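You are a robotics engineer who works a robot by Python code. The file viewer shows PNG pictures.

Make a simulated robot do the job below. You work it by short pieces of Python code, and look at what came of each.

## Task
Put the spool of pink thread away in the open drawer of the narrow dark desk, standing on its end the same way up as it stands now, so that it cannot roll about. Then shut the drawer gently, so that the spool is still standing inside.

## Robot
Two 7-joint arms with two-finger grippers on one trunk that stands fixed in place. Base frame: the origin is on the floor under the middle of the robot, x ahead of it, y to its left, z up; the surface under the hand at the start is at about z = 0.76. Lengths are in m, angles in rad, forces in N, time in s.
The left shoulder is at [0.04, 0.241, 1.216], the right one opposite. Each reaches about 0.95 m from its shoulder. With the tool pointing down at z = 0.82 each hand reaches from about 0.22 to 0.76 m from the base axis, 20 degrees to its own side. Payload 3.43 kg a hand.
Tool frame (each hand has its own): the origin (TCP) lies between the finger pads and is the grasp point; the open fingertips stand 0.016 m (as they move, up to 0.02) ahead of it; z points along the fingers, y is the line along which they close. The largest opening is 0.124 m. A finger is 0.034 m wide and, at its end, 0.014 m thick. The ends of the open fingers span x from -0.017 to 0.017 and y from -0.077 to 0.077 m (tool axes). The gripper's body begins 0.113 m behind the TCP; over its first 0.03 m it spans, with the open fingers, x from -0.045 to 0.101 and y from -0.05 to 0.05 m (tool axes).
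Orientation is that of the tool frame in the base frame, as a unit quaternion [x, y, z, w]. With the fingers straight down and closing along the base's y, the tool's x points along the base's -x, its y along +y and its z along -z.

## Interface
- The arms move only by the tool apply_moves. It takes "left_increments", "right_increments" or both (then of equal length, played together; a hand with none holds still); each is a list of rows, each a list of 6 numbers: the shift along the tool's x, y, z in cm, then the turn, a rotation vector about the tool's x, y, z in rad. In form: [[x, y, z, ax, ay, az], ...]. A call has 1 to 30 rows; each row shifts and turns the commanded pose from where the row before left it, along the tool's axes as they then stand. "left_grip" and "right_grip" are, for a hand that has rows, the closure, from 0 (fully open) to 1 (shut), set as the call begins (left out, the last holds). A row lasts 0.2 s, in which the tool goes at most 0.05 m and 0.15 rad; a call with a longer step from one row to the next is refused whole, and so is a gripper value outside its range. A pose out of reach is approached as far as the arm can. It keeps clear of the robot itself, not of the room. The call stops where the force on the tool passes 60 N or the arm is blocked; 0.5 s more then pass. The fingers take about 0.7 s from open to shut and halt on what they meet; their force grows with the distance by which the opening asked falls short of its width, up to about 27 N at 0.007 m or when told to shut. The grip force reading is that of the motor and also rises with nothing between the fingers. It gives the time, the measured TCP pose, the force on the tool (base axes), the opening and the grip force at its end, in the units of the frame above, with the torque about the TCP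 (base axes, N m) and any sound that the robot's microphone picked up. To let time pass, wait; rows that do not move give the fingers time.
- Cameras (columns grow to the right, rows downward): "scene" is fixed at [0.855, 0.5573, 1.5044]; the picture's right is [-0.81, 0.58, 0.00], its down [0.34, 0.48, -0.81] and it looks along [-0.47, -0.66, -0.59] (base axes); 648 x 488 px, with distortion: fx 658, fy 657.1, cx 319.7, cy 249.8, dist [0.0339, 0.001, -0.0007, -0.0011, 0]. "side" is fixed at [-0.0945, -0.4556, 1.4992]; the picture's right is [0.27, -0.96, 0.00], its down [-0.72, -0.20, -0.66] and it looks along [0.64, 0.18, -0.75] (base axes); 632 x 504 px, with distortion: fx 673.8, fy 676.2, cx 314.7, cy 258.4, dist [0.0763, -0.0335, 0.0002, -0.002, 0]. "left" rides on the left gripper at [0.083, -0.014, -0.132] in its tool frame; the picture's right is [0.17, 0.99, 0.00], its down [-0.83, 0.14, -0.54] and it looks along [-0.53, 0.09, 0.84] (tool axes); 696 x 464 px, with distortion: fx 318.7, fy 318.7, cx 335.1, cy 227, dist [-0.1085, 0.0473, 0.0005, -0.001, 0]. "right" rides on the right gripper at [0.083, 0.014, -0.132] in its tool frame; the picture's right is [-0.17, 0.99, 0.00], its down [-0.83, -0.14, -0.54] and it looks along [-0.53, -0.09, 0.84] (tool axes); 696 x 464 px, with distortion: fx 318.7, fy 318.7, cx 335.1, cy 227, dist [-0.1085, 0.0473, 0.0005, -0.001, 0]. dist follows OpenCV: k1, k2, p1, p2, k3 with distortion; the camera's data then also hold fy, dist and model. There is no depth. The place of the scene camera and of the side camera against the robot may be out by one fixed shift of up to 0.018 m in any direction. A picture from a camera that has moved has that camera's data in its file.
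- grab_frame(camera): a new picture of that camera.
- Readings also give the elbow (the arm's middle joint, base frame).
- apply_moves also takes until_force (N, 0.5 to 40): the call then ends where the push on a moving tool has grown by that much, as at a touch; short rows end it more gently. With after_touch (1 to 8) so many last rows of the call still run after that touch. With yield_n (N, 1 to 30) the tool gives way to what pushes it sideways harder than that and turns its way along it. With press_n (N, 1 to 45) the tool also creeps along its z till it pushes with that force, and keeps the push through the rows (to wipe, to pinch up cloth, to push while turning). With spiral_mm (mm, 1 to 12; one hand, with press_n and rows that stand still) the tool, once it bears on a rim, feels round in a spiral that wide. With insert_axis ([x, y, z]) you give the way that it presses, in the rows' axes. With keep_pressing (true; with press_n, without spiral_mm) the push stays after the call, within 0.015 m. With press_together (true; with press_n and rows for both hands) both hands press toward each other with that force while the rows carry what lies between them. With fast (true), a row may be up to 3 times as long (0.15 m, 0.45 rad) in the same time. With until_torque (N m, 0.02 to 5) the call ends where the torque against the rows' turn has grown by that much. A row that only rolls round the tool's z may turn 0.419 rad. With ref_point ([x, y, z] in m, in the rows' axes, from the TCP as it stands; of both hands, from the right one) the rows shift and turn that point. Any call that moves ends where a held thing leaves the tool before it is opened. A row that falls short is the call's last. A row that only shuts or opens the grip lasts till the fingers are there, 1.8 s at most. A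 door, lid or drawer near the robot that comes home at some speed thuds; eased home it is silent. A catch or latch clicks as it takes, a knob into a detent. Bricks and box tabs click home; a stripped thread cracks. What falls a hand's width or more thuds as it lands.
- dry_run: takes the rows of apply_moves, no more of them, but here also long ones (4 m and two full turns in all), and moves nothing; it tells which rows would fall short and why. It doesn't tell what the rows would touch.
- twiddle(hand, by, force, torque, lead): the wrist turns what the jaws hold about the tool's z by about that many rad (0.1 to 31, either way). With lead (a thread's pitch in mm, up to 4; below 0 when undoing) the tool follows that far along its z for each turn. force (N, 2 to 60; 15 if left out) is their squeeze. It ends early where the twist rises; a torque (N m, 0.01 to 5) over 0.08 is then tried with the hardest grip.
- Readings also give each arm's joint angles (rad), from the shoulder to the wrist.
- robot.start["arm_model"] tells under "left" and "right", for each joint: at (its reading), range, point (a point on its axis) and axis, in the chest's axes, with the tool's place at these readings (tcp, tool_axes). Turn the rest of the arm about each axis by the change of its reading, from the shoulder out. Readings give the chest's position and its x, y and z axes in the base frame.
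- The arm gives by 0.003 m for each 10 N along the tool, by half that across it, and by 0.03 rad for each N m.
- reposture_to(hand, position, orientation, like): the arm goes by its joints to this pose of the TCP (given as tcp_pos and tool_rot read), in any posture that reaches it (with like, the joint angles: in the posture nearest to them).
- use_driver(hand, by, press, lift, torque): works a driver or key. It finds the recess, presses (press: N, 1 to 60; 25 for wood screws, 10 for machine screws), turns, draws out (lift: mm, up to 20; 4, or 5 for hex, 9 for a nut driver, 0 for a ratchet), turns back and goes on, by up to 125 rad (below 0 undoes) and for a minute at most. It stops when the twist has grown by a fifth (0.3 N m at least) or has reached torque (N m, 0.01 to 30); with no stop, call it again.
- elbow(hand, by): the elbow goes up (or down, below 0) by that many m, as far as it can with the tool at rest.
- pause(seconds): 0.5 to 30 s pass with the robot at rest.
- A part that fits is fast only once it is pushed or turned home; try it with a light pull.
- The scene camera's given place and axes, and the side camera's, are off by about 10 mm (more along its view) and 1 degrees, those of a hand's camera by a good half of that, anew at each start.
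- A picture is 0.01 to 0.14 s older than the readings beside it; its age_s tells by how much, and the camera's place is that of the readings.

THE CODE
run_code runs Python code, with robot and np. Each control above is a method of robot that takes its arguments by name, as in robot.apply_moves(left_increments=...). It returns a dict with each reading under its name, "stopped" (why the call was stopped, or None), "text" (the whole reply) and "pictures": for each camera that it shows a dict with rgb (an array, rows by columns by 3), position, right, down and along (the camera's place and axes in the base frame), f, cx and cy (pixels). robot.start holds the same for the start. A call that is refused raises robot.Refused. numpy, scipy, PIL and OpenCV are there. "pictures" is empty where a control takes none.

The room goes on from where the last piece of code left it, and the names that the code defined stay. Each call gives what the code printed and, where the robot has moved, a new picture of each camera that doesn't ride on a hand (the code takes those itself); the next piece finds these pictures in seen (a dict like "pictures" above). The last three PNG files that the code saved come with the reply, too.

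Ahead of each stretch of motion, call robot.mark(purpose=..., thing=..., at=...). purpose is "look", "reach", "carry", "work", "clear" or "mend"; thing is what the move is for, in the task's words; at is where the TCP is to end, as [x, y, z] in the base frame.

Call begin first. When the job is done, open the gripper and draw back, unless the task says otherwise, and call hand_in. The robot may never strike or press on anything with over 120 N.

Request:
begin()

```text
The code runs in /workdir/runs/start0.
t: 0.0
left_tcp_pos: [0.4915, 0.0066, 0.9866]
left_tool_rot: [0.191, 0.981, 0.0, 0.0]
left_force: [0.0, -0.9, 0.5]
left_wrist_torque: [-0.02, 0.04, -0.02]
left_gripper_width: 0.1241
left_grasp_force: 0.1
left_joint angles: [1.587, 0.318, -1.545, 1.696, 2.224, -1.95, 1.628]
left_elbow: [0.3974, 0.3269, 1.2226]
right_tcp_pos: [0.4651, -0.5278, 1.0662]
right_tool_rot: [0.193, 0.981, 0.001, 0.0]
right_force: [-0.1, -0.6, 0.7]
right_wrist_torque: [-0.01, 0.02, 0.02]
right_gripper_width: 0.1238
right_grasp_force: 0.2
right_joint angles: [1.639, -0.176, 1.389, 1.642, 0.716, 2.194, 1.274]
right_elbow: [0.4066, -0.2059, 1.2464]
chest position: [0.0006, -0.0005, 1.2161]
chest axes: [[1.0, 0.0, 0.0], [0.0, 1.0, 0.0], [0.0, 0.0, 1.0]]
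at 0 s; pictures: scene, side
```

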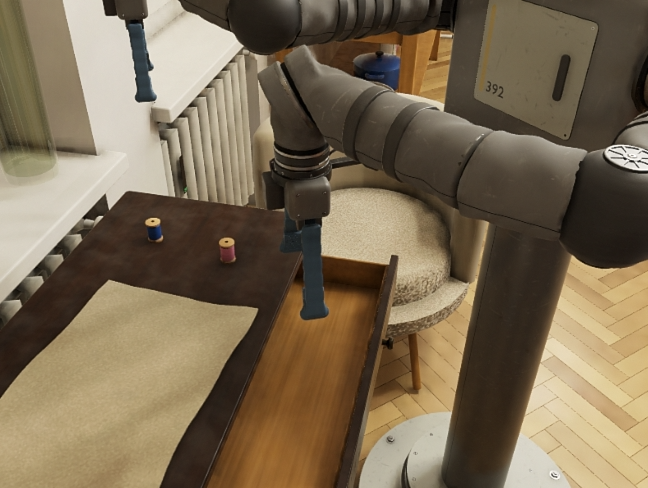

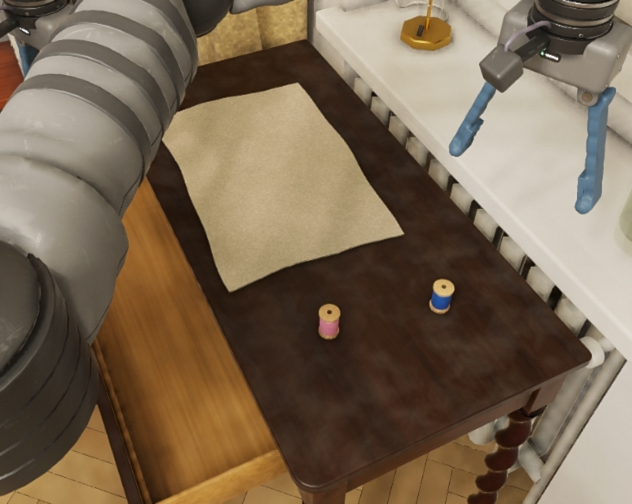

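```python
import numpy as np, cv2
from PIL import Image
from scipy.spatial.transform import Rotation as R
print(robot.start.keys())
for k,v in robot.start['pictures'].items():
    print(k,{a:b for a,b in v.items() if a!='rgb'})
print(robot.start['arm_model'])
P0={}
for c in ['scene','side','left','right']:
    r=robot.grab_frame(camera=c)
    P0[c]=r['pictures'][c]
    print(c,{a:b for a,b in P0[c].items() if a!='rgb'})
def save(p,name,scale=1,crop=None):
    im=Image.fromarray(p['rgb'] if isinstance(p,dict) else p)
    if crop: im=im.crop(crop)
    im=im.resize((int(im.width*scale),int(im.height*scale)),Image.BICUBIC)
    im.save(name)
save(P0['left'],'l0.png',1.5);save(P0['right'],'r0.png',1.5);save(P0['scene'],'s0.png',2)
```

```text
dict_keys(['stopped', 'text', 't', 'left_tcp_pos', 'left_tool_rot', 'left_force', 'left_wrist_torque', 'left_gripper_width', 'left_grasp_force', 'left_joint angles', 'left_elbow', 'right_tcp_pos', 'right_tool_rot', 'right_force', 'right_wrist_torque', 'right_gripper_width', 'right_grasp_force', 'right_joint angles', 'right_elbow', 'chest position', 'chest axes', 'pictures', 'arm_model'])
scene {'position': array([0.855 , 0.5573, 1.5044]), 'right': array([-0.8149,  0.5795,  0.    ]), 'down': array([ 0.3427,  0.4819, -0.8064]), 'along': array([-0.4674, -0.6572, -0.5913]), 'f': 658.0, 'cx': 319.7, 'cy': 249.8, 'fy': 657.1, 'dist': array([ 0.0339,  0.001 , -0.0007, -0.0011,  0.    ]), 'model': 'radial', 'age_s': 0.066}
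right {'position': array([ 0.3915, -0.4868,  1.197 ]), 'right': array([ 5.254e-01,  8.509e-01, -4.000e-04]), 'down': array([ 0.717 , -0.4425,  0.5386]), 'along': array([ 0.4581, -0.2832, -0.8426]), 'f': 318.7, 'cx': 335.1, 'cy': 227.0, 'fy': 318.7, 'dist': array([-0.1085,  0.0473,  0.0005, -0.001 ,  0.    ]), 'model': 'radial', 'age_s': 0.021}
left {'position': array([0.41  , 0.0243, 1.1182]), 'right': array([ 0.2181,  0.976 , -0.0018]), 'down': array([ 0.8216, -0.1826,  0.5401]), 'along': array([ 0.5268, -0.1193, -0.8416]), 'f': 318.7, 'cx': 335.1, 'cy': 227.0, 'fy': 318.7, 'dist': array([-0.1085,  0.0473,  0.0005, -0.001 ,  0.    ]), 'model': 'radial', 'age_s': 0.05}
side {'position': array([-0.0945, -0.4556,  1.4992]), 'right': array([ 0.2687, -0.9632,  0.    ]), 'down': array([-0.7215, -0.2012, -0.6625]), 'along': array([ 0.6381,  0.178 , -0.7491]), 'f': 673.8, 'cx': 314.7, 'cy': 258.4, 'fy': 676.2, 'dist': array([ 0.0763, -0.0335,  0.0002, -0.002 ,  0.    ]), 'model': 'radial', 'age_s': 0.078}
{'left': {'at': [1.58616, 0.31835, -1.54531, 1.69716, 2.22442, -1.95041, 1.62892], 'range': [[-1.15192, 2.96706], [-0.40143, 2.56563], [-2.56563, 2.56563], [0.03491, 2.51327], [-2.86234, 2.86234], [-2.86234, 2.86234], [-3.00197, 3.00197]], 'point': [[0.04, 0.1683, 0.0], [0.04, 0.2412, 0.0], [0.1443, 0.2756, 0.0016], [0.3976, 0.3262, 0.0063], [0.4485, 0.2277, 0.0098], [0.4916, 0.0057, 0.0162], [0.4916, 0.0057, -0.0388]], 'axis': [[0.0, -1.0, 0.0], [-0.0154, 0.0, 0.9999], [-0.9496, -0.313, -0.0146], [0.0233, -0.0241, -0.9994], [-0.1903, 0.9813, -0.0281], [-0.7822, 0.3723, 0.4996], [-0.0006, 0.0003, 1.0]], 'slides': [False, False, False, False, False, False, False], 'tcp': [0.4917, 0.0056, -0.2288], 'tool_axes': [[-0.9264, 0.3766, -0.0007], [0.3766, 0.9264, -0.0001], [0.0006, -0.0003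, -1.0]]}, 'right': {'at': [1.63904, -0.17628, 1.38858, 1.64323, 0.71558, 2.19353, 1.27496], 'range': [[-1.15192, 2.96706], [-0.40143, 2.56563], [-2.56563, 2.56563], [0.03491, 2.51327], [-2.86234, 2.86234], [-2.86234, 2.86234], [-3.00197, 3.00197]], 'point': [[0.04, -0.1684, 0.0], [0.04, -0.2413, 0.0], [0.1479, -0.222, 0.0074], [0.4047, -0.2073, 0.0306], [0.4451, -0.3082, 0.0531], [0.4651, -0.5295, 0.0954], [0.4651, -0.5295, 0.0404]], 'axis': [[0.0, -1.0, 0.0], [0.0682, 0.0, -0.9977], [0.9822, 0.1753, 0.0672], [0.0988, -0.1784, -0.979], [0.0882, -0.9783, 0.1872], [0.6718, -0.5464, -0.5001], [0.0, -0.0001, -1.0]], 'slides': [False, False, False, False, False, False, False], 'tcp': [0.4651, -0.5295, -0.1496], 'tool_axes': [[-0.9261, 0.3772, 0.0], [0.3772, 0.9261, -0.0001], [0.0, -0.0001, -1.0]]}}
scene {'position': array([0.855 , 0.5573, 1.5044]), 'right': array([-0.8149,  0.5795,  0.    ]), 'down': array([ 0.3427,  0.4819, -0.8064]), 'along': array([-0.4674, -0.6572, -0.5913]), 'f': 658.0, 'cx': 319.7, 'cy': 249.8, 'fy': 657.1, 'dist': array([ 0.0339,  0.001 , -0.0007, -0.0011,  0.    ]), 'model': 'radial', 'age_s': 0.066}
side {'position': array([-0.0945, -0.4556,  1.4992]), 'right': array([ 0.2687, -0.9632,  0.    ]), 'down': array([-0.7215, -0.2012, -0.6625]), 'along': array([ 0.6381,  0.178 , -0.7491]), 'f': 673.8, 'cx': 314.7, 'cy': 258.4, 'fy': 676.2, 'dist': array([ 0.0763, -0.0335,  0.0002, -0.002 ,  0.    ]), 'model': 'radial', 'age_s': 0.078}
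left {'position': array([0.41  , 0.0243, 1.1182]), 'right': array([ 0.2181,  0.976 , -0.0018]), 'down': array([ 0.8216, -0.1826,  0.5401]), 'along': array([ 0.5268, -0.1193, -0.8416]), 'f': 318.7, 'cx': 335.1, 'cy': 227.0, 'fy': 318.7, 'dist': array([-0.1085,  0.0473,  0.0005, -0.001 ,  0.    ]), 'model': 'radial', 'age_s': 0.05}
right {'position': array([ 0.3915, -0.4868,  1.197 ]), 'right': array([ 5.254e-01,  8.509e-01, -4.000e-04]), 'down': array([ 0.717 , -0.4425,  0.5386]), 'along': array([ 0.4581, -0.2832, -0.8426]), 'f': 318.7, 'cx': 335.1, 'cy': 227.0, 'fy': 318.7, 'dist': array([-0.1085,  0.0473,  0.0005, -0.001 ,  0.    ]), 'model': 'radial', 'age_s': 0.021}
at 0 s; pictures: l0.png, r0.png, s0.png
```

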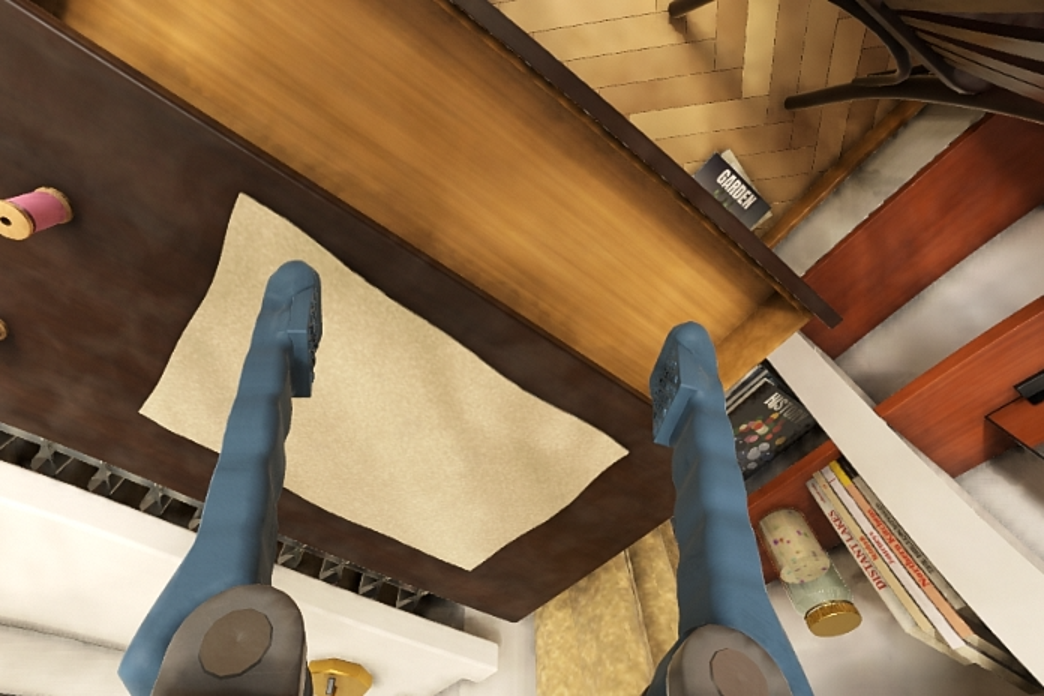

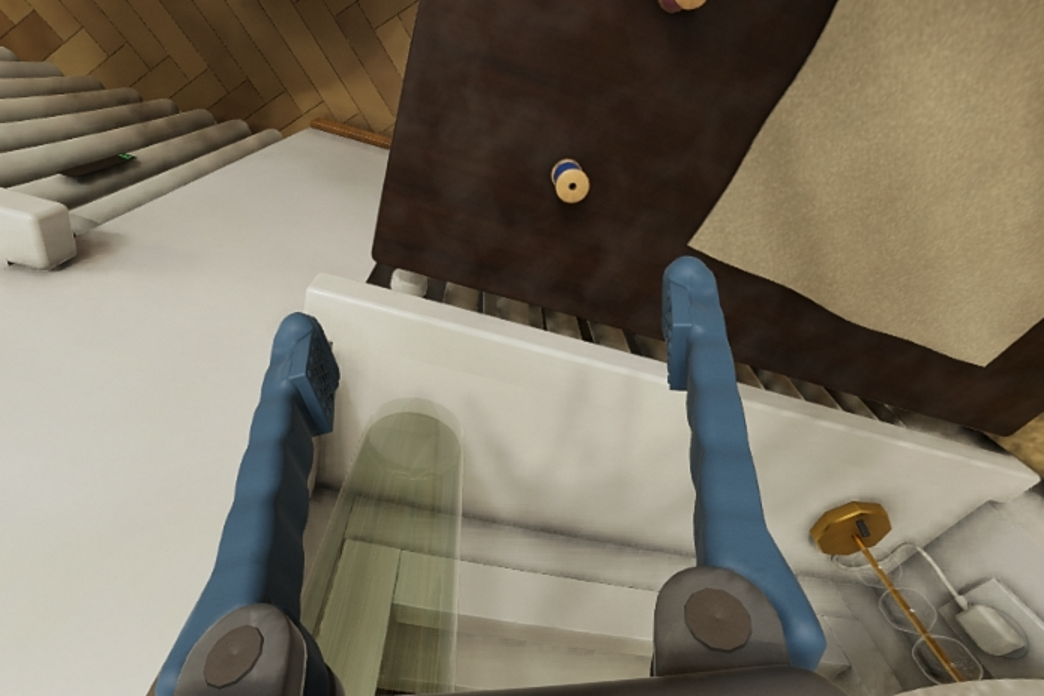

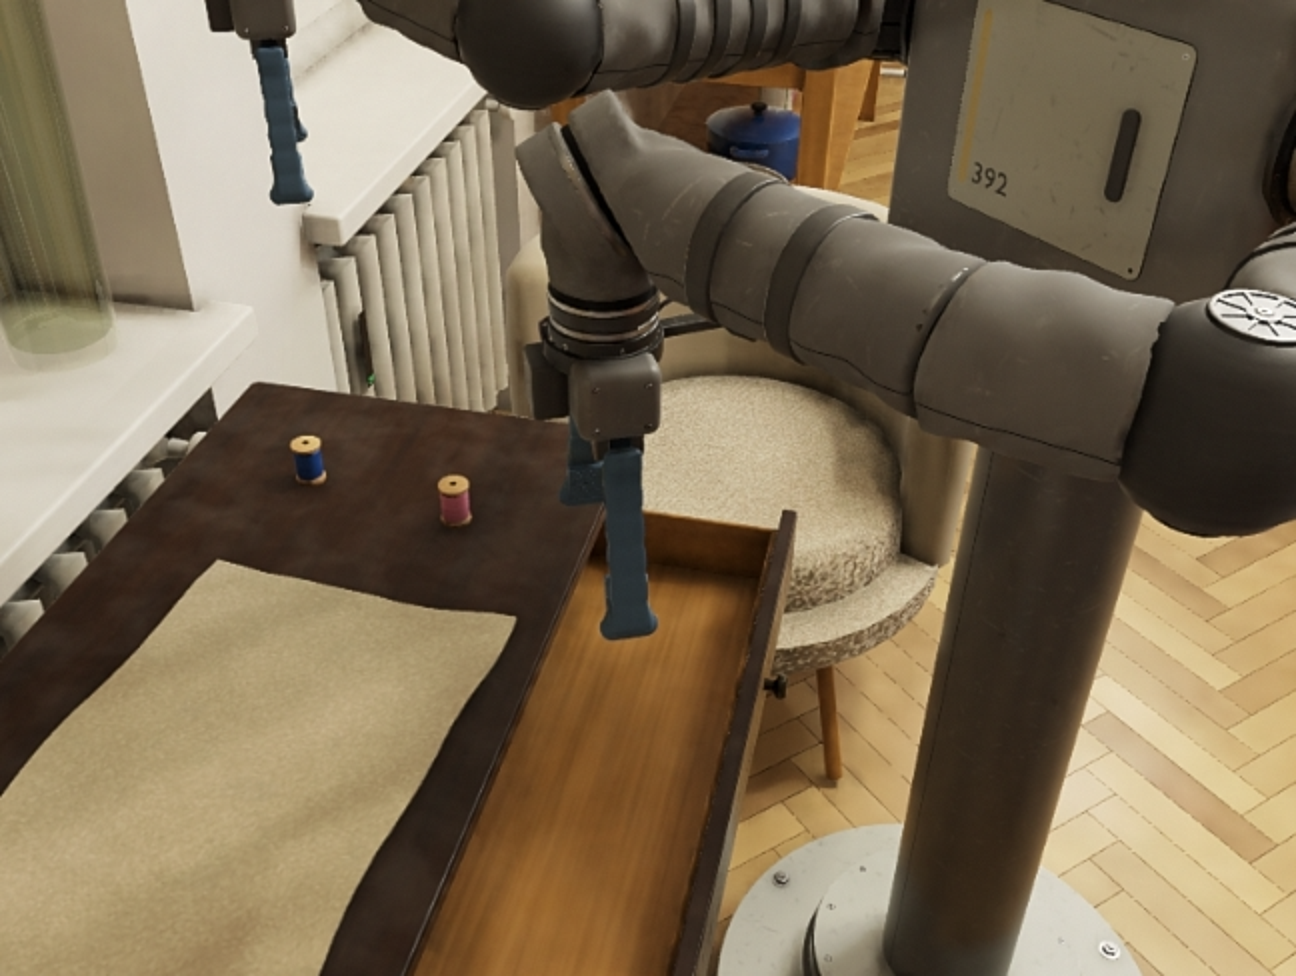

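```python
def KD(p): return np.array([[p['f'],0,p['cx']],[0,p['fy'],p['cy']],[0,0,1]]),np.array(p['dist'])
def ray(p,u,v):
    K,D=KD(p)
    x,y=cv2.undistortPointsIter(np.array([[[u,v]]],float),K,D,None,None,(3,100,1e-9))[0,0]
    d=x*p['right']+y*p['down']+p['along']
    return np.array(p['position']),d/np.linalg.norm(d)
def onz(p,u,v,z):
    o,d=ray(p,u,v); return o+d*(z-o[2])/d[2]
def proj(p,X):
    K,D=KD(p)
    X=np.atleast_2d(X)-p['position']
    c=np.stack([X@p['right'],X@p['down'],X@p['along']],1)
    return cv2.projectPoints(c,np.zeros(3),np.zeros(3),K,D)[0][:,0]
def tri(obs):
    A=np.zeros((3,3));b=np.zeros(3)
    rs=[ray(*o) for o in obs]
    for o,d in rs:
        M=np.eye(3)-np.outer(d,d);A+=M;b+=M@o
    X=np.linalg.solve(A,b)
    return X,[round(float(np.linalg.norm(np.cross(X-o,d))),4) for o,d in rs]
def zoom(p,name,box,s=4,step=20):
    from PIL import ImageDraw
    im=Image.fromarray(p['rgb']).crop(box)
    im=im.resize((im.width*s,im.height*s),Image.BICUBIC)
    d=ImageDraw.Draw(im)
    for u in range((box[0]//step+1)*step,box[2],step):
        x=(u-box[0]+.5)*s; d.line([x,0,x,8],fill=(0,255,0)); d.text((x+2,8),str(u),fill=(0,255,0))
    for v in range((box[1]//step+1)*step,box[3],step):
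        y=(v-box[1]+.5)*s; d.line([0,y,8,y],fill=(0,255,0)); d.text((10,y-5),str(v),fill=(0,255,0))
    im.save(name)
np.set_printoptions(precision=4,suppress=True)
zoom(P0['scene'],'a.png',(100,170,420,370),4)
zoom(P0['side'],'b.png',(210,210,470,360),5)
zoom(P0['left'],'c.png',(0,80,200,300),4)
```

```text
at 0 s; pictures: a.png, b.png, c.png
```

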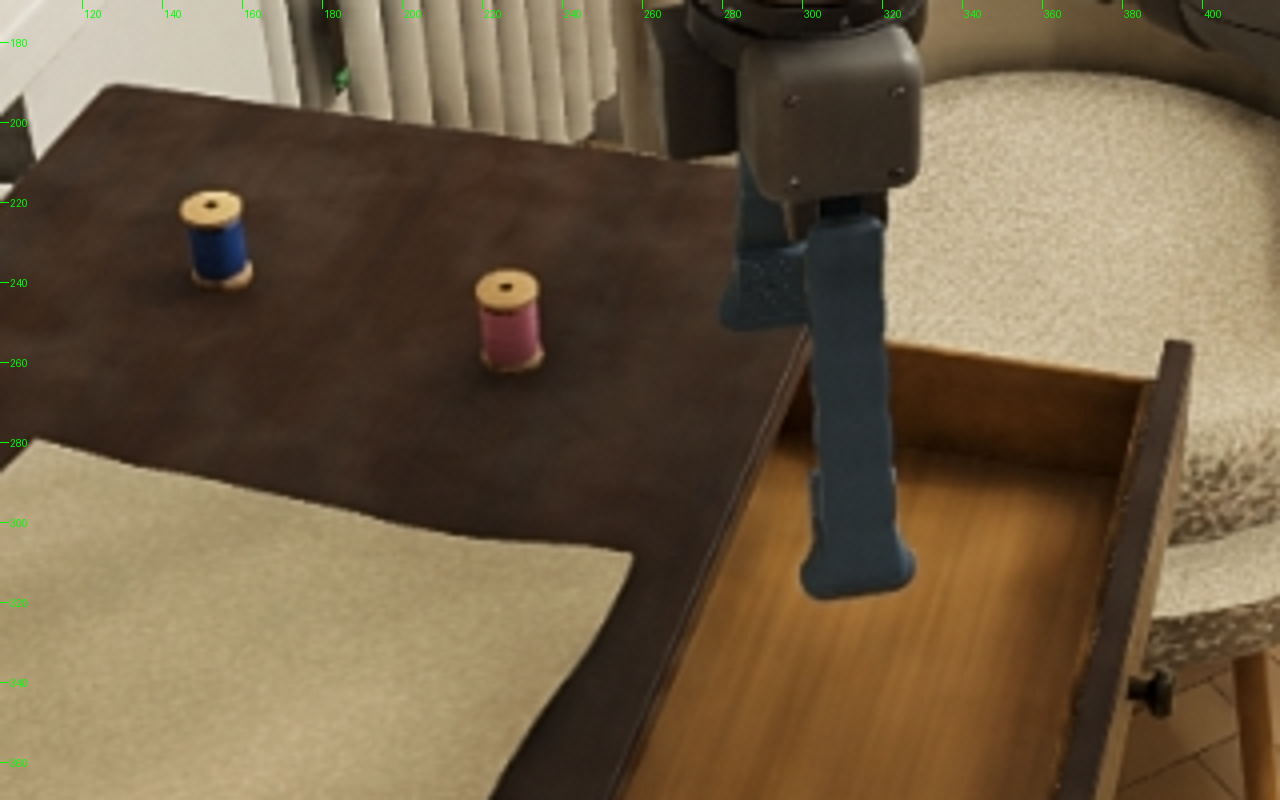

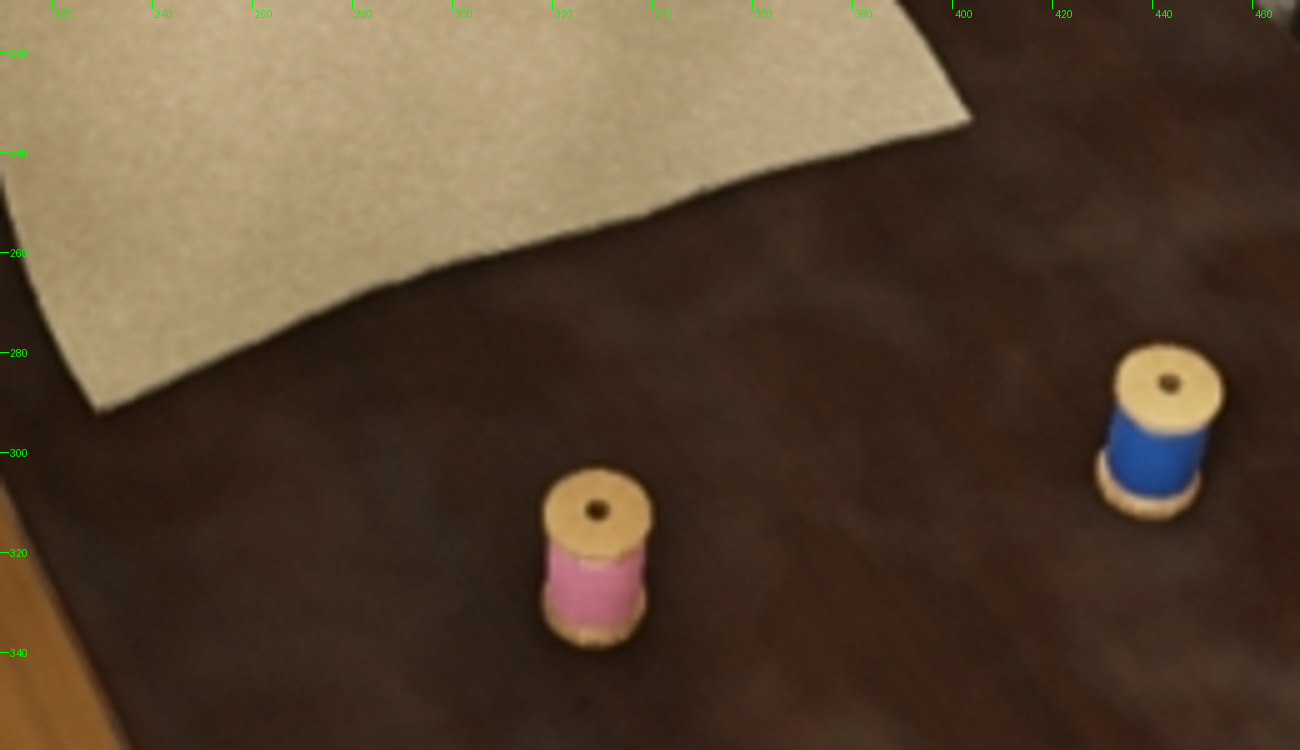

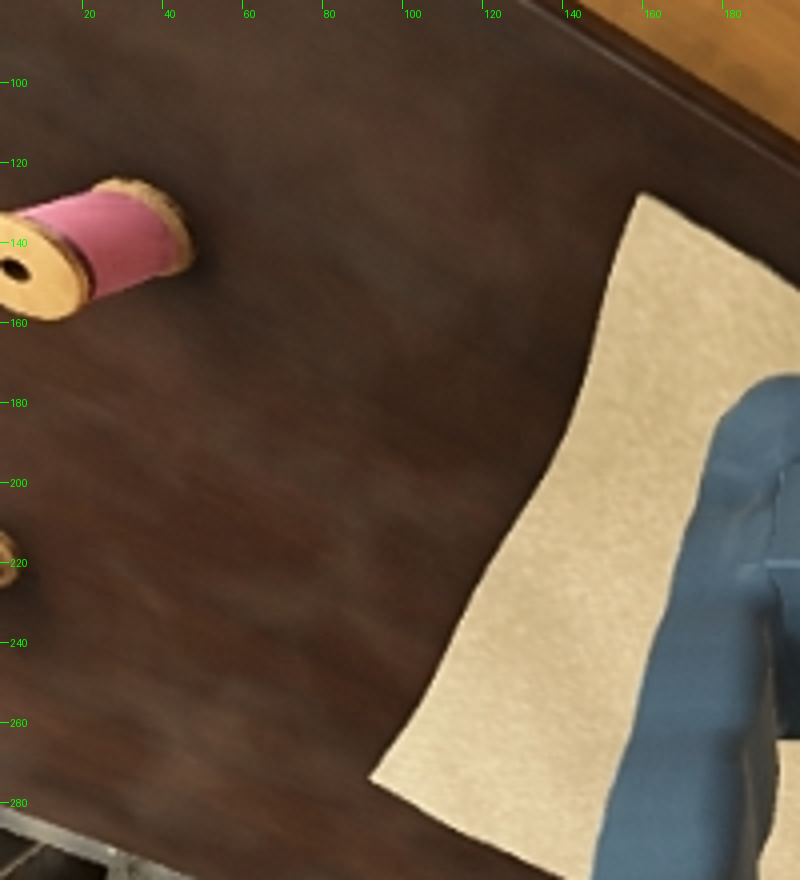

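```python
S,Sd,L,Rr=P0['scene'],P0['side'],P0['left'],P0['right']
def zz(box,s,x,y): return (box[0]+x/s-.5,box[1]+y/s-.5)
bs=(100,170);bd=(210,210);bl=(0,80)
pts={
'pink':[('scene',*zz(bs,4,506,287)),('side',*zz(bd,5,597,510)),('left',*zz(bl,4,15,269))],
'blue':[('scene',*zz(bs,4,211,205)),('side',*zz(bd,5,1169,383)),('right',572/1.5-.5,186/1.5-.5)],
'c1':[('scene',*zz(bs,4,633,552)),('side',*zz(bd,5,98,413)),('left',*zz(bl,4,640,192))],
'c2':[('scene',*zz(bs,4,35,438)),('side',*zz(bd,5,973,120)),('left',*zz(bl,4,369,778)),('right',688/1.5-.5,245/1.5-.5)],
'c3':[('side',298,83),('left',470/1.5-.5,570/1.5-.5),('right',985/1.5-.5,366/1.5-.5)],
}
for k,o in pts.items(): print(k,tri([(P0[c],u,v) for c,u,v in o]))
zoom(L,'a.png',(400,120,620,360),4)
zoom(Sd,'b.png',(70,320,370,504),4)
zoom(Rr,'c.png',(220,0,696,300),3)
```

```text
pink (array([ 0.4253, -0.3363,  0.8048]), [0.0037, 0.0098, 0.0063])
blue (array([ 0.5054, -0.4812,  0.8009]), [0.004, 0.0141, 0.011])
c1 (array([ 0.4506, -0.1868,  0.7643]), [0.0037, 0.0106, 0.0072])
c2 (array([ 0.6284, -0.41  ,  0.7617]), [0.0034, 0.0154, 0.0061, 0.0112])
c3 (array([ 0.9679, -0.1431,  0.7567]), [0.0167, 0.0086, 0.0122])
at 0 s; pictures: a.png, b.png, c.png
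```

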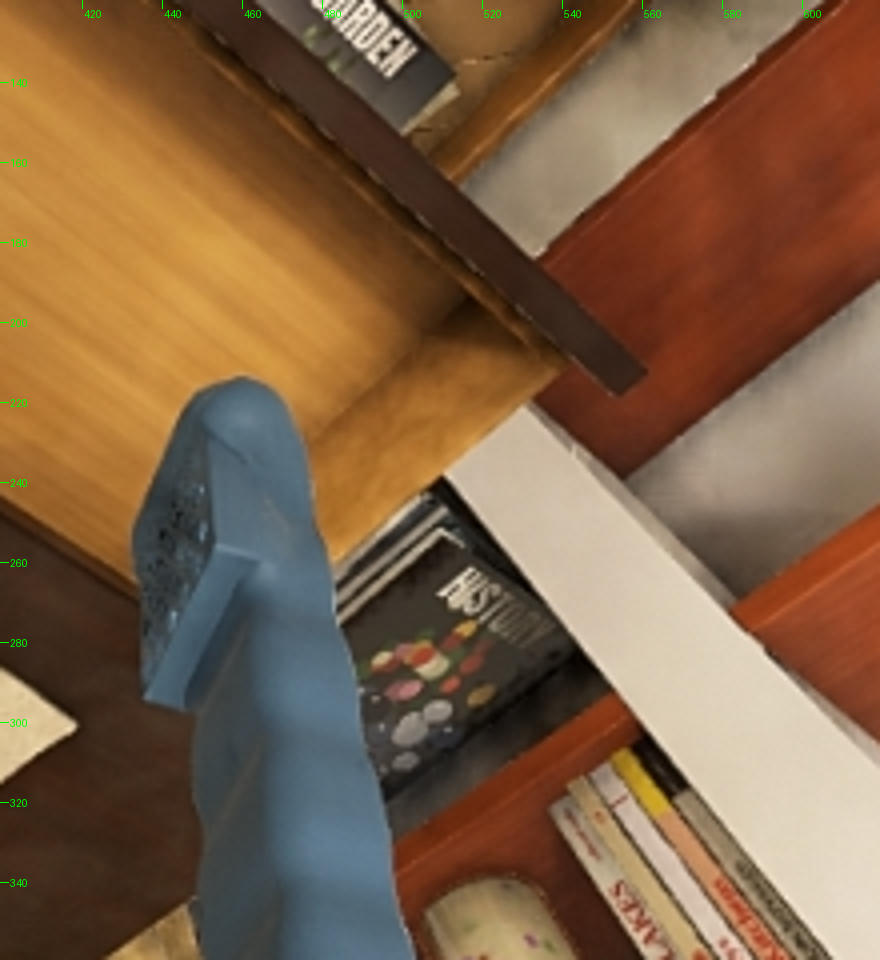

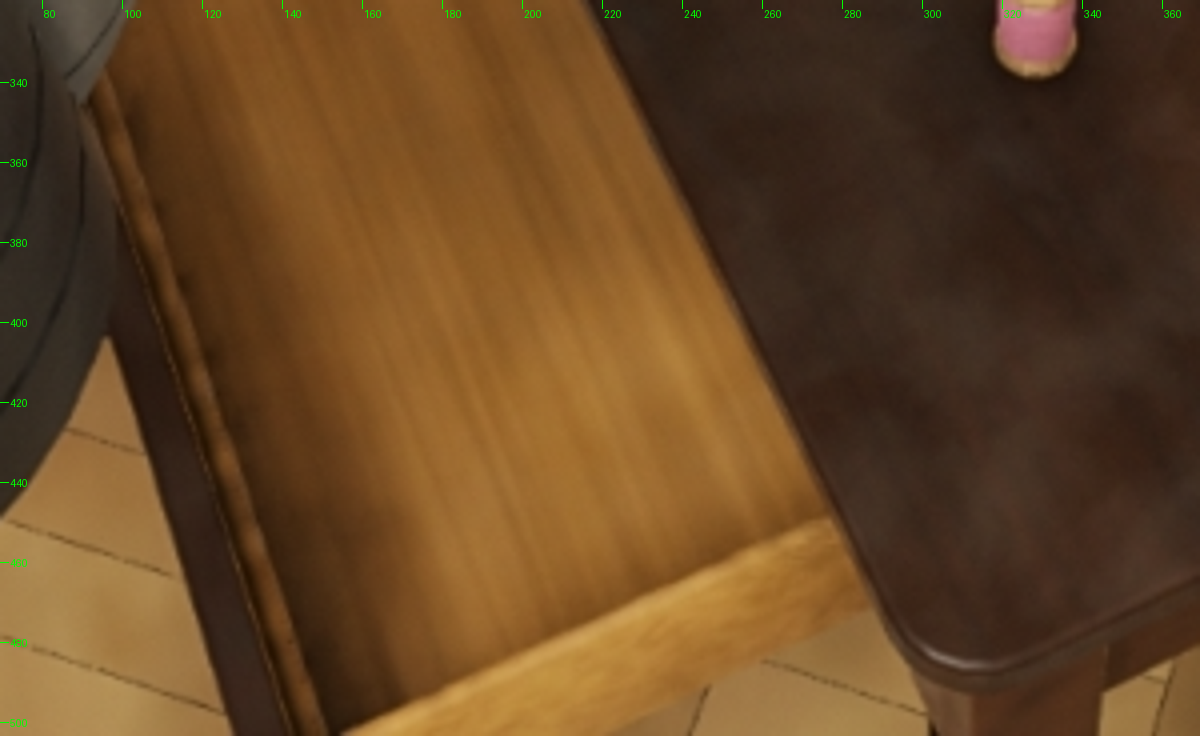

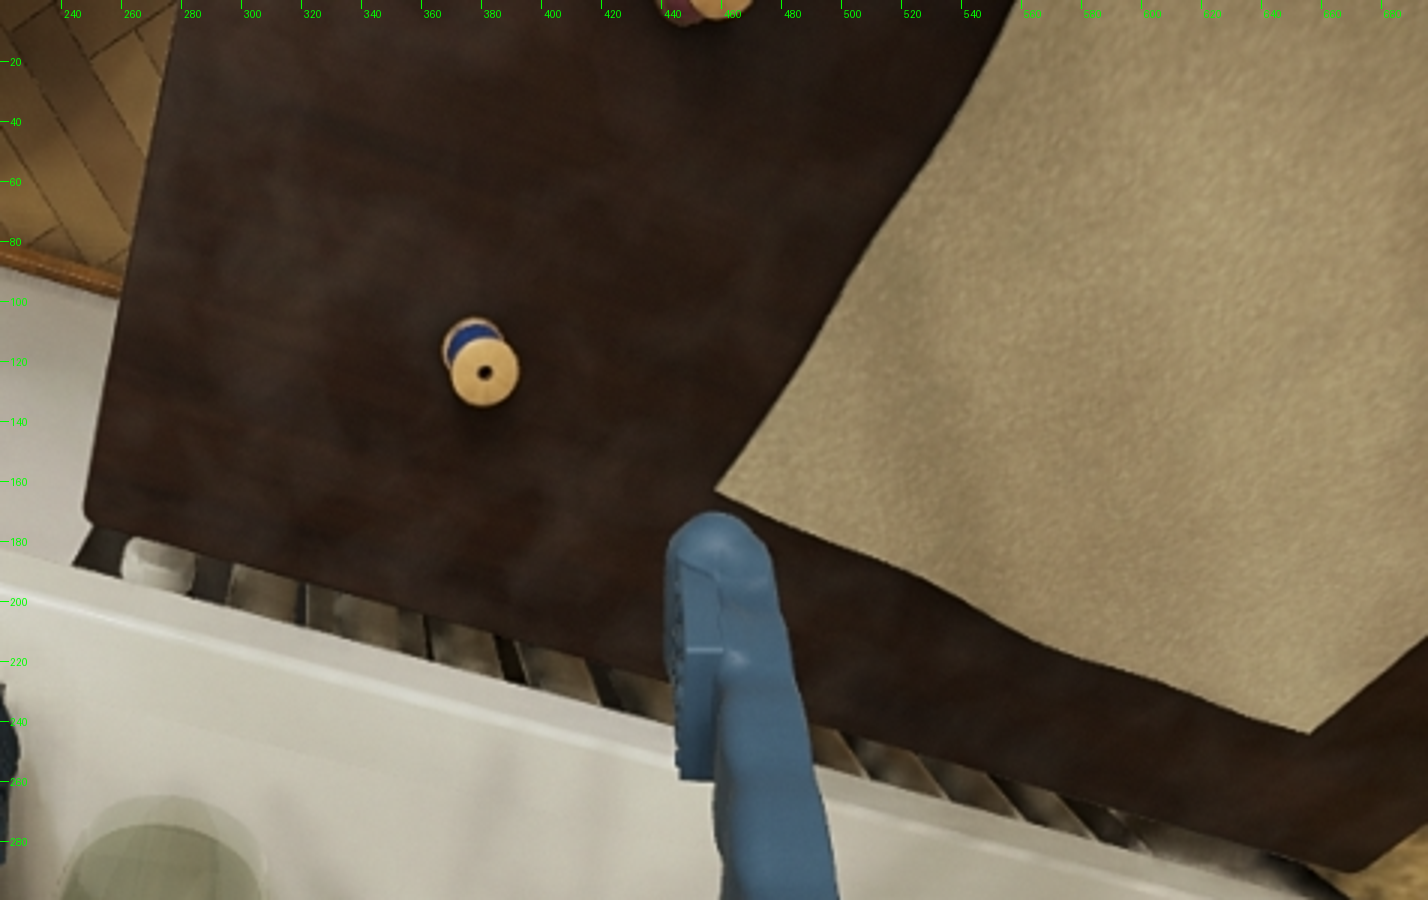

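```python
from scipy.optimize import least_squares
st=robot.start
def pose(r,h): return np.array(r[h+'_tcp_pos']),R.from_quat(r[h+'_tool_rot'])
for h in ['left','right']:
    p,Q=pose(st,h)
    T=np.array([p+Q.apply([0,s*0.069,0.016]) for s in(1,-1)])
    for c in ['scene','side',h]: print(h,c,proj(P0[c],T).round(1).tolist())
zoom(Sd,'a.png',(430,60,632,230),5)
zoom(S,'b.png',(110,10,190,120),6)
zoom(L,'c.png',(0,0,340,140),4)
```

```text
left scene [[313.9, 316.2], [291.3, 250.4]]
left side [[48.2, 104.6], [122.3, 147.5]]
left left [[458.2, 227.1], [206.0, 190.4]]
right scene [[143.6, 100.6], [142.0, 70.7]]
right side [[472.7, 139.9], [600.9, 195.6]]
right right [[472.9, 193.3], [219.8, 229.3]]
at 0 s; pictures: a.png, b.png, c.png
```

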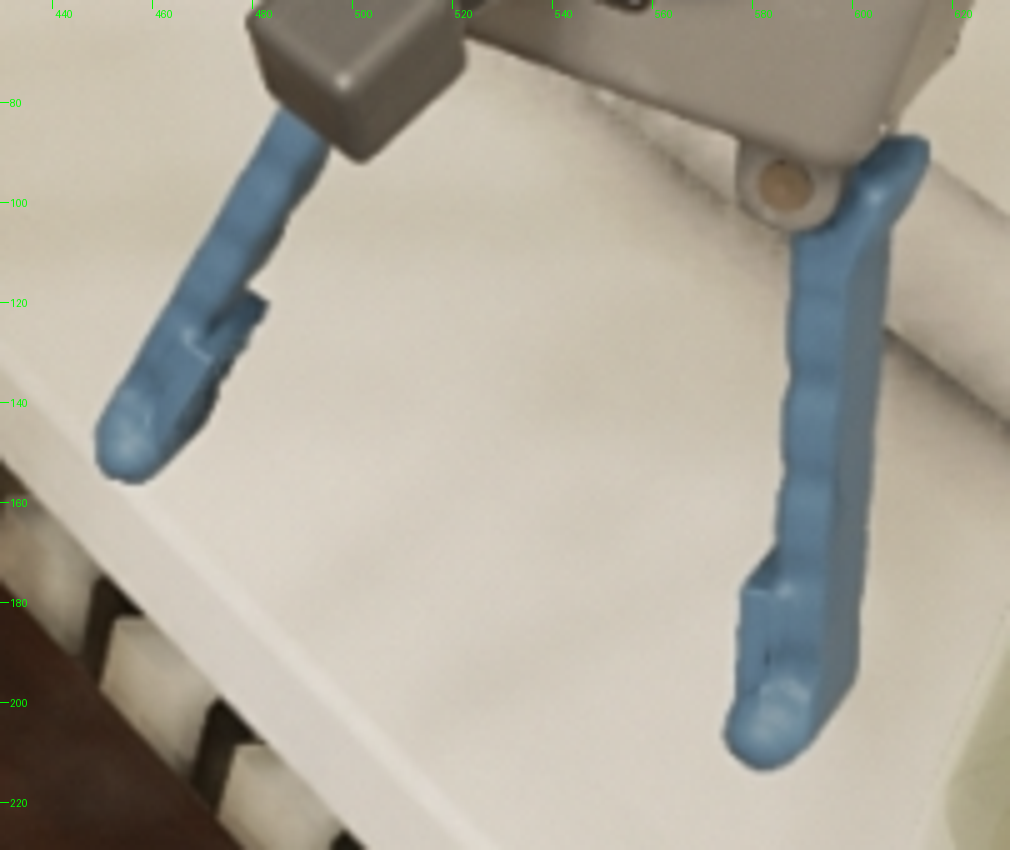

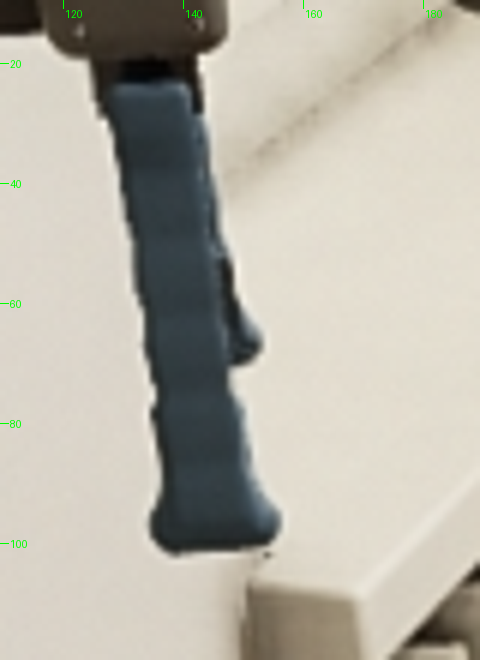

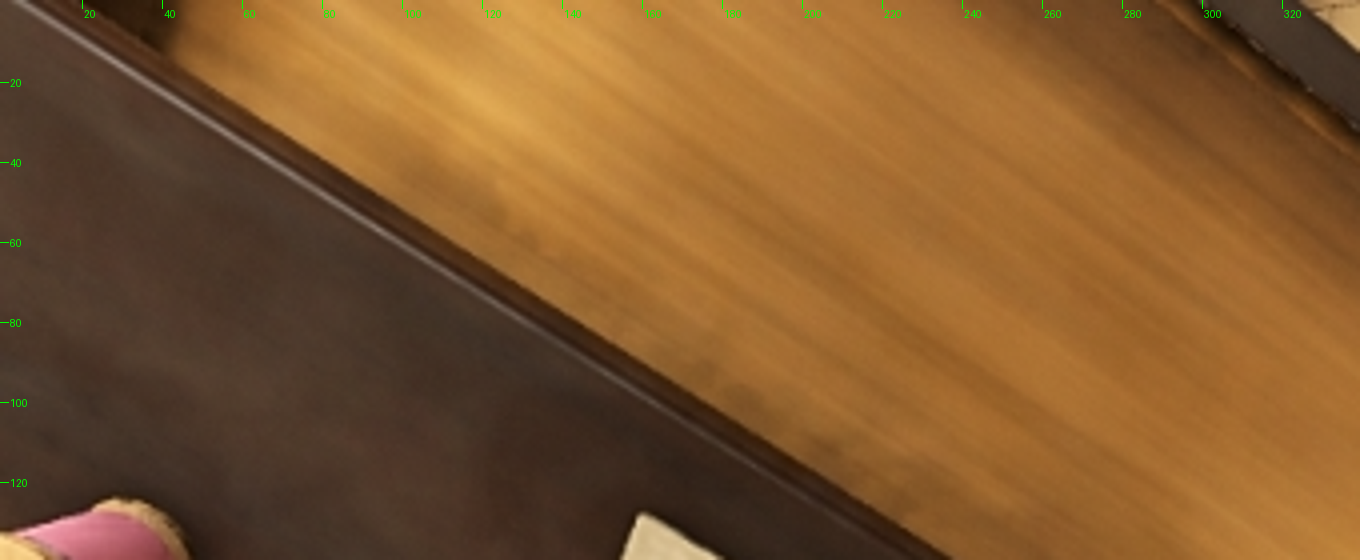

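```python
pts['c3']=[('side',298,83),('left',470/1.5-.5,570/1.5-.5),('right',220+1310/3-.5,734/3-.5)]
pts['d1']=[('scene',126.5,190.5),('side',592,357),('right',247,173)]
pts['d2']=[('side',307,39),('left',516/1.5,622/1.5),('right',220+1355/3,875/3)]
pl,Ql=pose(st,'left');pr,Qr=pose(st,'right')
known=[('side',pr+Qr.apply([.010,.069,.009]),455.5,148.5),('side',pr+Qr.apply([.010,-.069,.009]),583,205.5),
('scene',pl+Ql.apply([0,.069,.009]),313.8,311.5),('scene',pr+Qr.apply([0,.069,.009]),145.3,96.5)]
cams=['scene','side','left','right']
def corr(p,x):
    # x: shift & rotation in camera axes
    M=np.stack([p['right'],p['down'],p['along']],1)
    M2=M@R.from_rotvec(x[3:]).as_matrix()
    q=dict(p);q['position']=p['position']+M@x[:3];q['right'],q['down'],q['along']=M2.T
    return q
names=list(pts)
X0=np.array([tri([(P0[c],u,v) for c,u,v in pts[k]])[0] for k in names])
def res(x):
    C={c:corr(P0[c],x[6*i:6*i+6]) for i,c in enumerate(cams)}
    X=x[24:].reshape(-1,3);r=[]
    for k,Xk in zip(names,X):
        for c,u,v in pts[k]: r+=list((proj(C[c],Xk)[0]-[u,v])/(2 if k[0]=='d' else .6))
    for c,Xk,u,v in known: r+=list((proj(C[c],Xk)[0]-[u,v])/1.5)
    for i,c in enumerate(cams):
        s=1 if i<2 else .55
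        r+=list(x[6*i:6*i+3]/(np.array([.006,.006,.009])*s))+list(x[6*i+3:6*i+6]/(.011*s))
    zs=[X[names.index(k)][2] for k in['c1','c2','c3','d1','d2']]
    r+=list((np.array(zs)-np.mean(zs))/.002)+[(np.mean(zs)-.76)/.005]
    return np.array(r)
sol=least_squares(res,np.r_[np.zeros(24),X0.ravel()])
print(sol.cost);CX={c:sol.x[6*i:6*i+6] for i,c in enumerate(cams)};print(CX)
for k,X in zip(names,sol.x[24:].reshape(-1,3)):print(k,X)
C0={c:corr(P0[c],CX[c]) for c in cams}
S,Sd,L,Rr=[C0[c] for c in cams]
print('desk front edge')
for c,u,v in [(L,12,0),(L,236,139.5),(L,434,270),(Sd,214.5,320),(Sd,277,447),(S,300.5,256),(S,255,369),(S,207,487)]: print(onz(c,u,v,.755))
print('drawer front top inner/outer')
for z in(.72,.73,.74):
  print(z)
  for c,u,v in [(L,303,0),(L,554,218),(L,320,0),(L,561,212),(S,391,254),(S,397.5,255),(S,364,369),(S,373,369),(Sd,143,503),(Sd,127.5,503),(Sd,96,403)]: print(onz(c,u,v,z))
```

```text
8.584018694304293
{'scene': array([ 0.0007,  0.0004, -0.0017, -0.0002, -0.0025, -0.0009]), 'side': array([ 0.0017, -0.0051, -0.0072,  0.0027,  0.0145, -0.0021]), 'left': array([-0.0009, -0.0019, -0.0026,  0.0011,  0.001 , -0.0007]), 'right': array([ 0.0059,  0.    , -0.0026,  0.    ,  0.0079, -0.0002])}
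pink [ 0.4279 -0.3443  0.8032]
blue [ 0.5107 -0.4832  0.804 ]
c1 [ 0.4541 -0.193   0.7621]
c2 [ 0.6319 -0.4121  0.7639]
c3 [ 0.9702 -0.1464  0.7629]
d1 [ 0.4836 -0.6873  0.7615]
d2 [ 1.128  -0.1198  0.7614]
desk front edge
[ 0.3132 -0.2742  0.755 ]
[ 0.4904 -0.1139  0.755 ]
[0.7417 0.1018 0.755 ]
[ 0.4074 -0.1884  0.755 ]
[ 0.2525 -0.3267  0.755 ]
[ 0.3066 -0.2809  0.755 ]
[ 0.5266 -0.0795  0.755 ]
[0.6821 0.0622 0.755 ]
drawer front top inner/outer
0.72
[ 0.3711 -0.003   0.72  ]
[0.7126 0.2983 0.72  ]
[0.375  0.0145 0.72  ]
[0.7038 0.3077 0.72  ]
[ 0.1296 -0.221   0.72  ]
[ 0.1212 -0.211   0.72  ]
[ 0.3677 -0.0074  0.72  ]
[0.3558 0.001  0.72  ]
[ 0.1621 -0.1906  0.72  ]
[ 0.1576 -0.1733  0.72  ]
[ 0.266  -0.0765  0.72  ]
0.73
[ 0.372  -0.0023  0.73  ]
[0.7049 0.2915 0.73  ]
[0.3758 0.0147 0.73  ]
[0.6963 0.3006 0.73  ]
[ 0.1389 -0.2111  0.73  ]
[ 0.1306 -0.2012  0.73  ]
[ 0.3739 -0.0002  0.73  ]
[0.3622 0.0081 0.73  ]
[ 0.1589 -0.194   0.73  ]
[ 0.1544 -0.1769  0.73  ]
[ 0.2614 -0.0813  0.73  ]
0.74
[ 0.3729 -0.0017  0.74  ]
[0.6973 0.2846 0.74  ]
[0.3766 0.015  0.74  ]
[0.6889 0.2935 0.74  ]
[ 0.1481 -0.2012  0.74  ]
[ 0.1399 -0.1914  0.74  ]
[0.3801 0.007  0.74  ]
[0.3685 0.0152 0.74  ]
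[ 0.1556 -0.1974  0.74  ]
[ 0.1512 -0.1805  0.74  ]
[ 0.2568 -0.0862  0.74  ]
at 0 s; pictures: none, as the robot has not moved
```

```python
th=np.radians(41.5);U=np.array([np.cos(th),np.sin(th),0]);N=np.array([np.sin(th),-np.cos(th),0]);Z=np.array([0,0,1.])
def D(X): return np.array([X@U,X@N,X[2]])
def W(a,b,z): return a*U+b*N+z*Z
def onp(p,u,v,n,c):
    o,d=ray(p,u,v); return o+d*(c-o@n)/(d@n)
print('pink',D(np.array([.4279,-.3443,.8032])),'blue',D(np.array([.5107,-.4832,.804])))
print('side wall top', [D(onz(S,386,264,z)) for z in(.72,.73)],[D(onz(Sd,155,503,z)) for z in(.72,.73)],[D(onz(Sd,277,448,z)) for z in(.72,.73)])
for z in(.65,.66,.67,.68):
    print(z,'floor corner',D(onz(S,378,288,z)),D(onz(S,296,280,z)),D(onz(L,42,12,z)),'left end',D(onz(L,517,194,z)),D(onz(L,478,228,z)),'outer bottom',D(onz(Sd,287,472,z)))
print([D(onz(L,540,209,z)) for z in(.72,.73)])
print('knob',D(onp(S,381.5,342,N,.236)),D(onp(S,389,342,N,.218)))
# spool size
print(np.linalg.norm(onz(Sd,318.2,312,.803)-onz(Sd,340.3,312,.803)))
print(onz(Sd,328.2,339,.762),proj(Sd,[.4279,-.3443,.762]))
zoom(S,'a.png',(280,240,440,488),4,20)
print('shoulders',D(np.array([.04,-.241,1.216])),D(np.array([.04,.241,1.216])),'tcp',D(pl),D(pr))
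```

```text
pink [0.0923 0.5414 0.8032] blue [0.0623 0.7003 0.804 ]
side wall top [array([-0.0145,  0.2563,  0.72  ]), array([-0.0014,  0.2549,  0.73  ])] [array([-0.0111,  0.2626,  0.72  ]), array([-0.0157,  0.2628,  0.73  ])] [array([-0.0124,  0.4176,  0.72  ]), array([-0.017 ,  0.4159,  0.73  ])]
0.65 floor corner [-0.0225  0.2697  0.65  ] [-0.0096  0.4389  0.65  ] [0.0045 0.4509 0.65  ] left end [0.7069 0.2601 0.65  ] [0.7049 0.3463 0.65  ] outer bottom [-0.0167  0.4281  0.65  ]
0.66 floor corner [-0.0104  0.2683  0.66  ] [0.0024 0.4355 0.66  ] [0.0112 0.4467 0.66  ] left end [0.6987 0.26   0.66  ] [0.6967 0.3443 0.66  ] outer bottom [-0.0209  0.4263  0.66  ]
0.67 floor corner [0.0017 0.2669 0.67  ] [0.0143 0.4321 0.67  ] [0.018  0.4424 0.67  ] left end [0.6904 0.2598 0.67  ] [0.6885 0.3423 0.67  ] outer bottom [-0.0251  0.4246  0.67  ]
0.68 floor corner [0.0138 0.2655 0.68  ] [0.0262 0.4287 0.68  ] [0.0247 0.4382 0.68  ] left end [0.6822 0.2596 0.68  ] [0.6803 0.3403 0.68  ] outer bottom [-0.0292  0.4229  0.68  ]
[array([0.6993, 0.2528, 0.72  ]), array([0.6898, 0.2528, 0.73  ])]
knob [0.156  0.236  0.6747] [0.2095 0.218  0.7295]
0.028920639342517516
[ 0.4139 -0.3482  0.762 ] [[327.9835 330.1482]]
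shoulders [-0.1297  0.207   1.216 ] [ 0.1896 -0.154   1.216 ] tcp [0.3725 0.3207 0.9866] [-0.0014  0.7035  1.0662]
at 0 s; pictures: a.png
```

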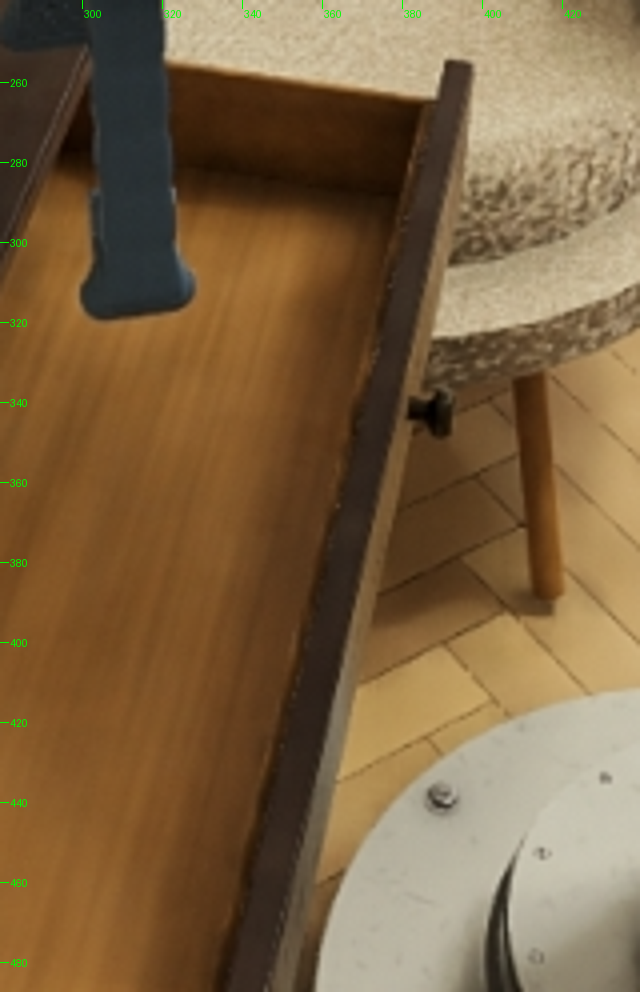

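```python
def rot(yaw_y,tilt=0):
    y=np.array([np.cos(yaw_y),np.sin(yaw_y),0]);n=np.array([y[1],-y[0],0])
    z=-Z*np.cos(tilt)+n*np.sin(tilt);x=np.cross(y,z)
    return R.from_matrix(np.stack([x,y,z],1))
def rows_of(p,Q,poses):
    out=[]
    for p2,Q2 in poses:
        out.append([*(Q.inv().apply(p2-p)*100),*(Q.inv()*Q2).as_rotvec()]);p,Q=p2,Q2
    return [[float(v) for v in r] for r in out]
def ease(n):
    t=np.arange(1,n+1)/n; return t*t*(3-2*t)
def bez(ctrl,s):
    c=[np.array(x,float) for x in ctrl]
    while len(c)>1: c=[(1-s)*a+s*b for a,b in zip(c,c[1:])]
    return c[0]
def path(ctrl,Q0,Q1,n):
    ss=np.linspace(0,1,400);Pp=np.array([bez(ctrl,s) for s in ss])
    l=np.r_[0,np.cumsum(np.linalg.norm(np.diff(Pp,axis=0),axis=1))];rv=(Q0.inv()*Q1).as_rotvec()
    return [(bez(ctrl,np.interp(e*l[-1],l,ss)),Q0*R.from_rotvec(rv*e)) for e in ease(n)]
Qg=rot(th)
sp=np.array([.4279,-.3443,0])
print(robot.dry_run(right_increments=rows_of(pr,Qr,[(sp+Z*.86,Qg),(sp+Z*.787,Qg),(sp+Z*.84,Qg),(W(.13,.335,.84),Qg),(W(.13,.335,.685),Qg),(W(.13,.335,.85),Qg),(W(.02,.45,.95),Qg)]))['text'])
Qp=rot(th,np.radians(35))
print(robot.dry_run(left_increments=rows_of(pl,Ql,[(W(.345,.19,.82),Qp),(W(.345,.19,.71),Qp),(W(.345,.3,.71),Qp),(W(.345,.42,.71),Qp)]))['text'])
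print('chair feet',onz(L,788/1.5,103/1.5,0),onz(L,672/1.5,10/1.5,0),'seat',onz(L,900/1.5,75/1.5,.45),onz(L,900/1.5,75/1.5,.85))
```

```text
right hand would fall short: row 4, 5, 6, 7 (row 4: the arm would meet the robot's body; short by 0.188 m and 0.0 rad; another posture of the arm reaches the last pose)
every row is in reach
chair feet [0.6366 0.6143 0.    ] [0.4129 0.3688 0.    ] seat [0.5394 0.518  0.45  ] [0.4602 0.2229 0.85  ]
at 0 s; pictures: scene, side
```

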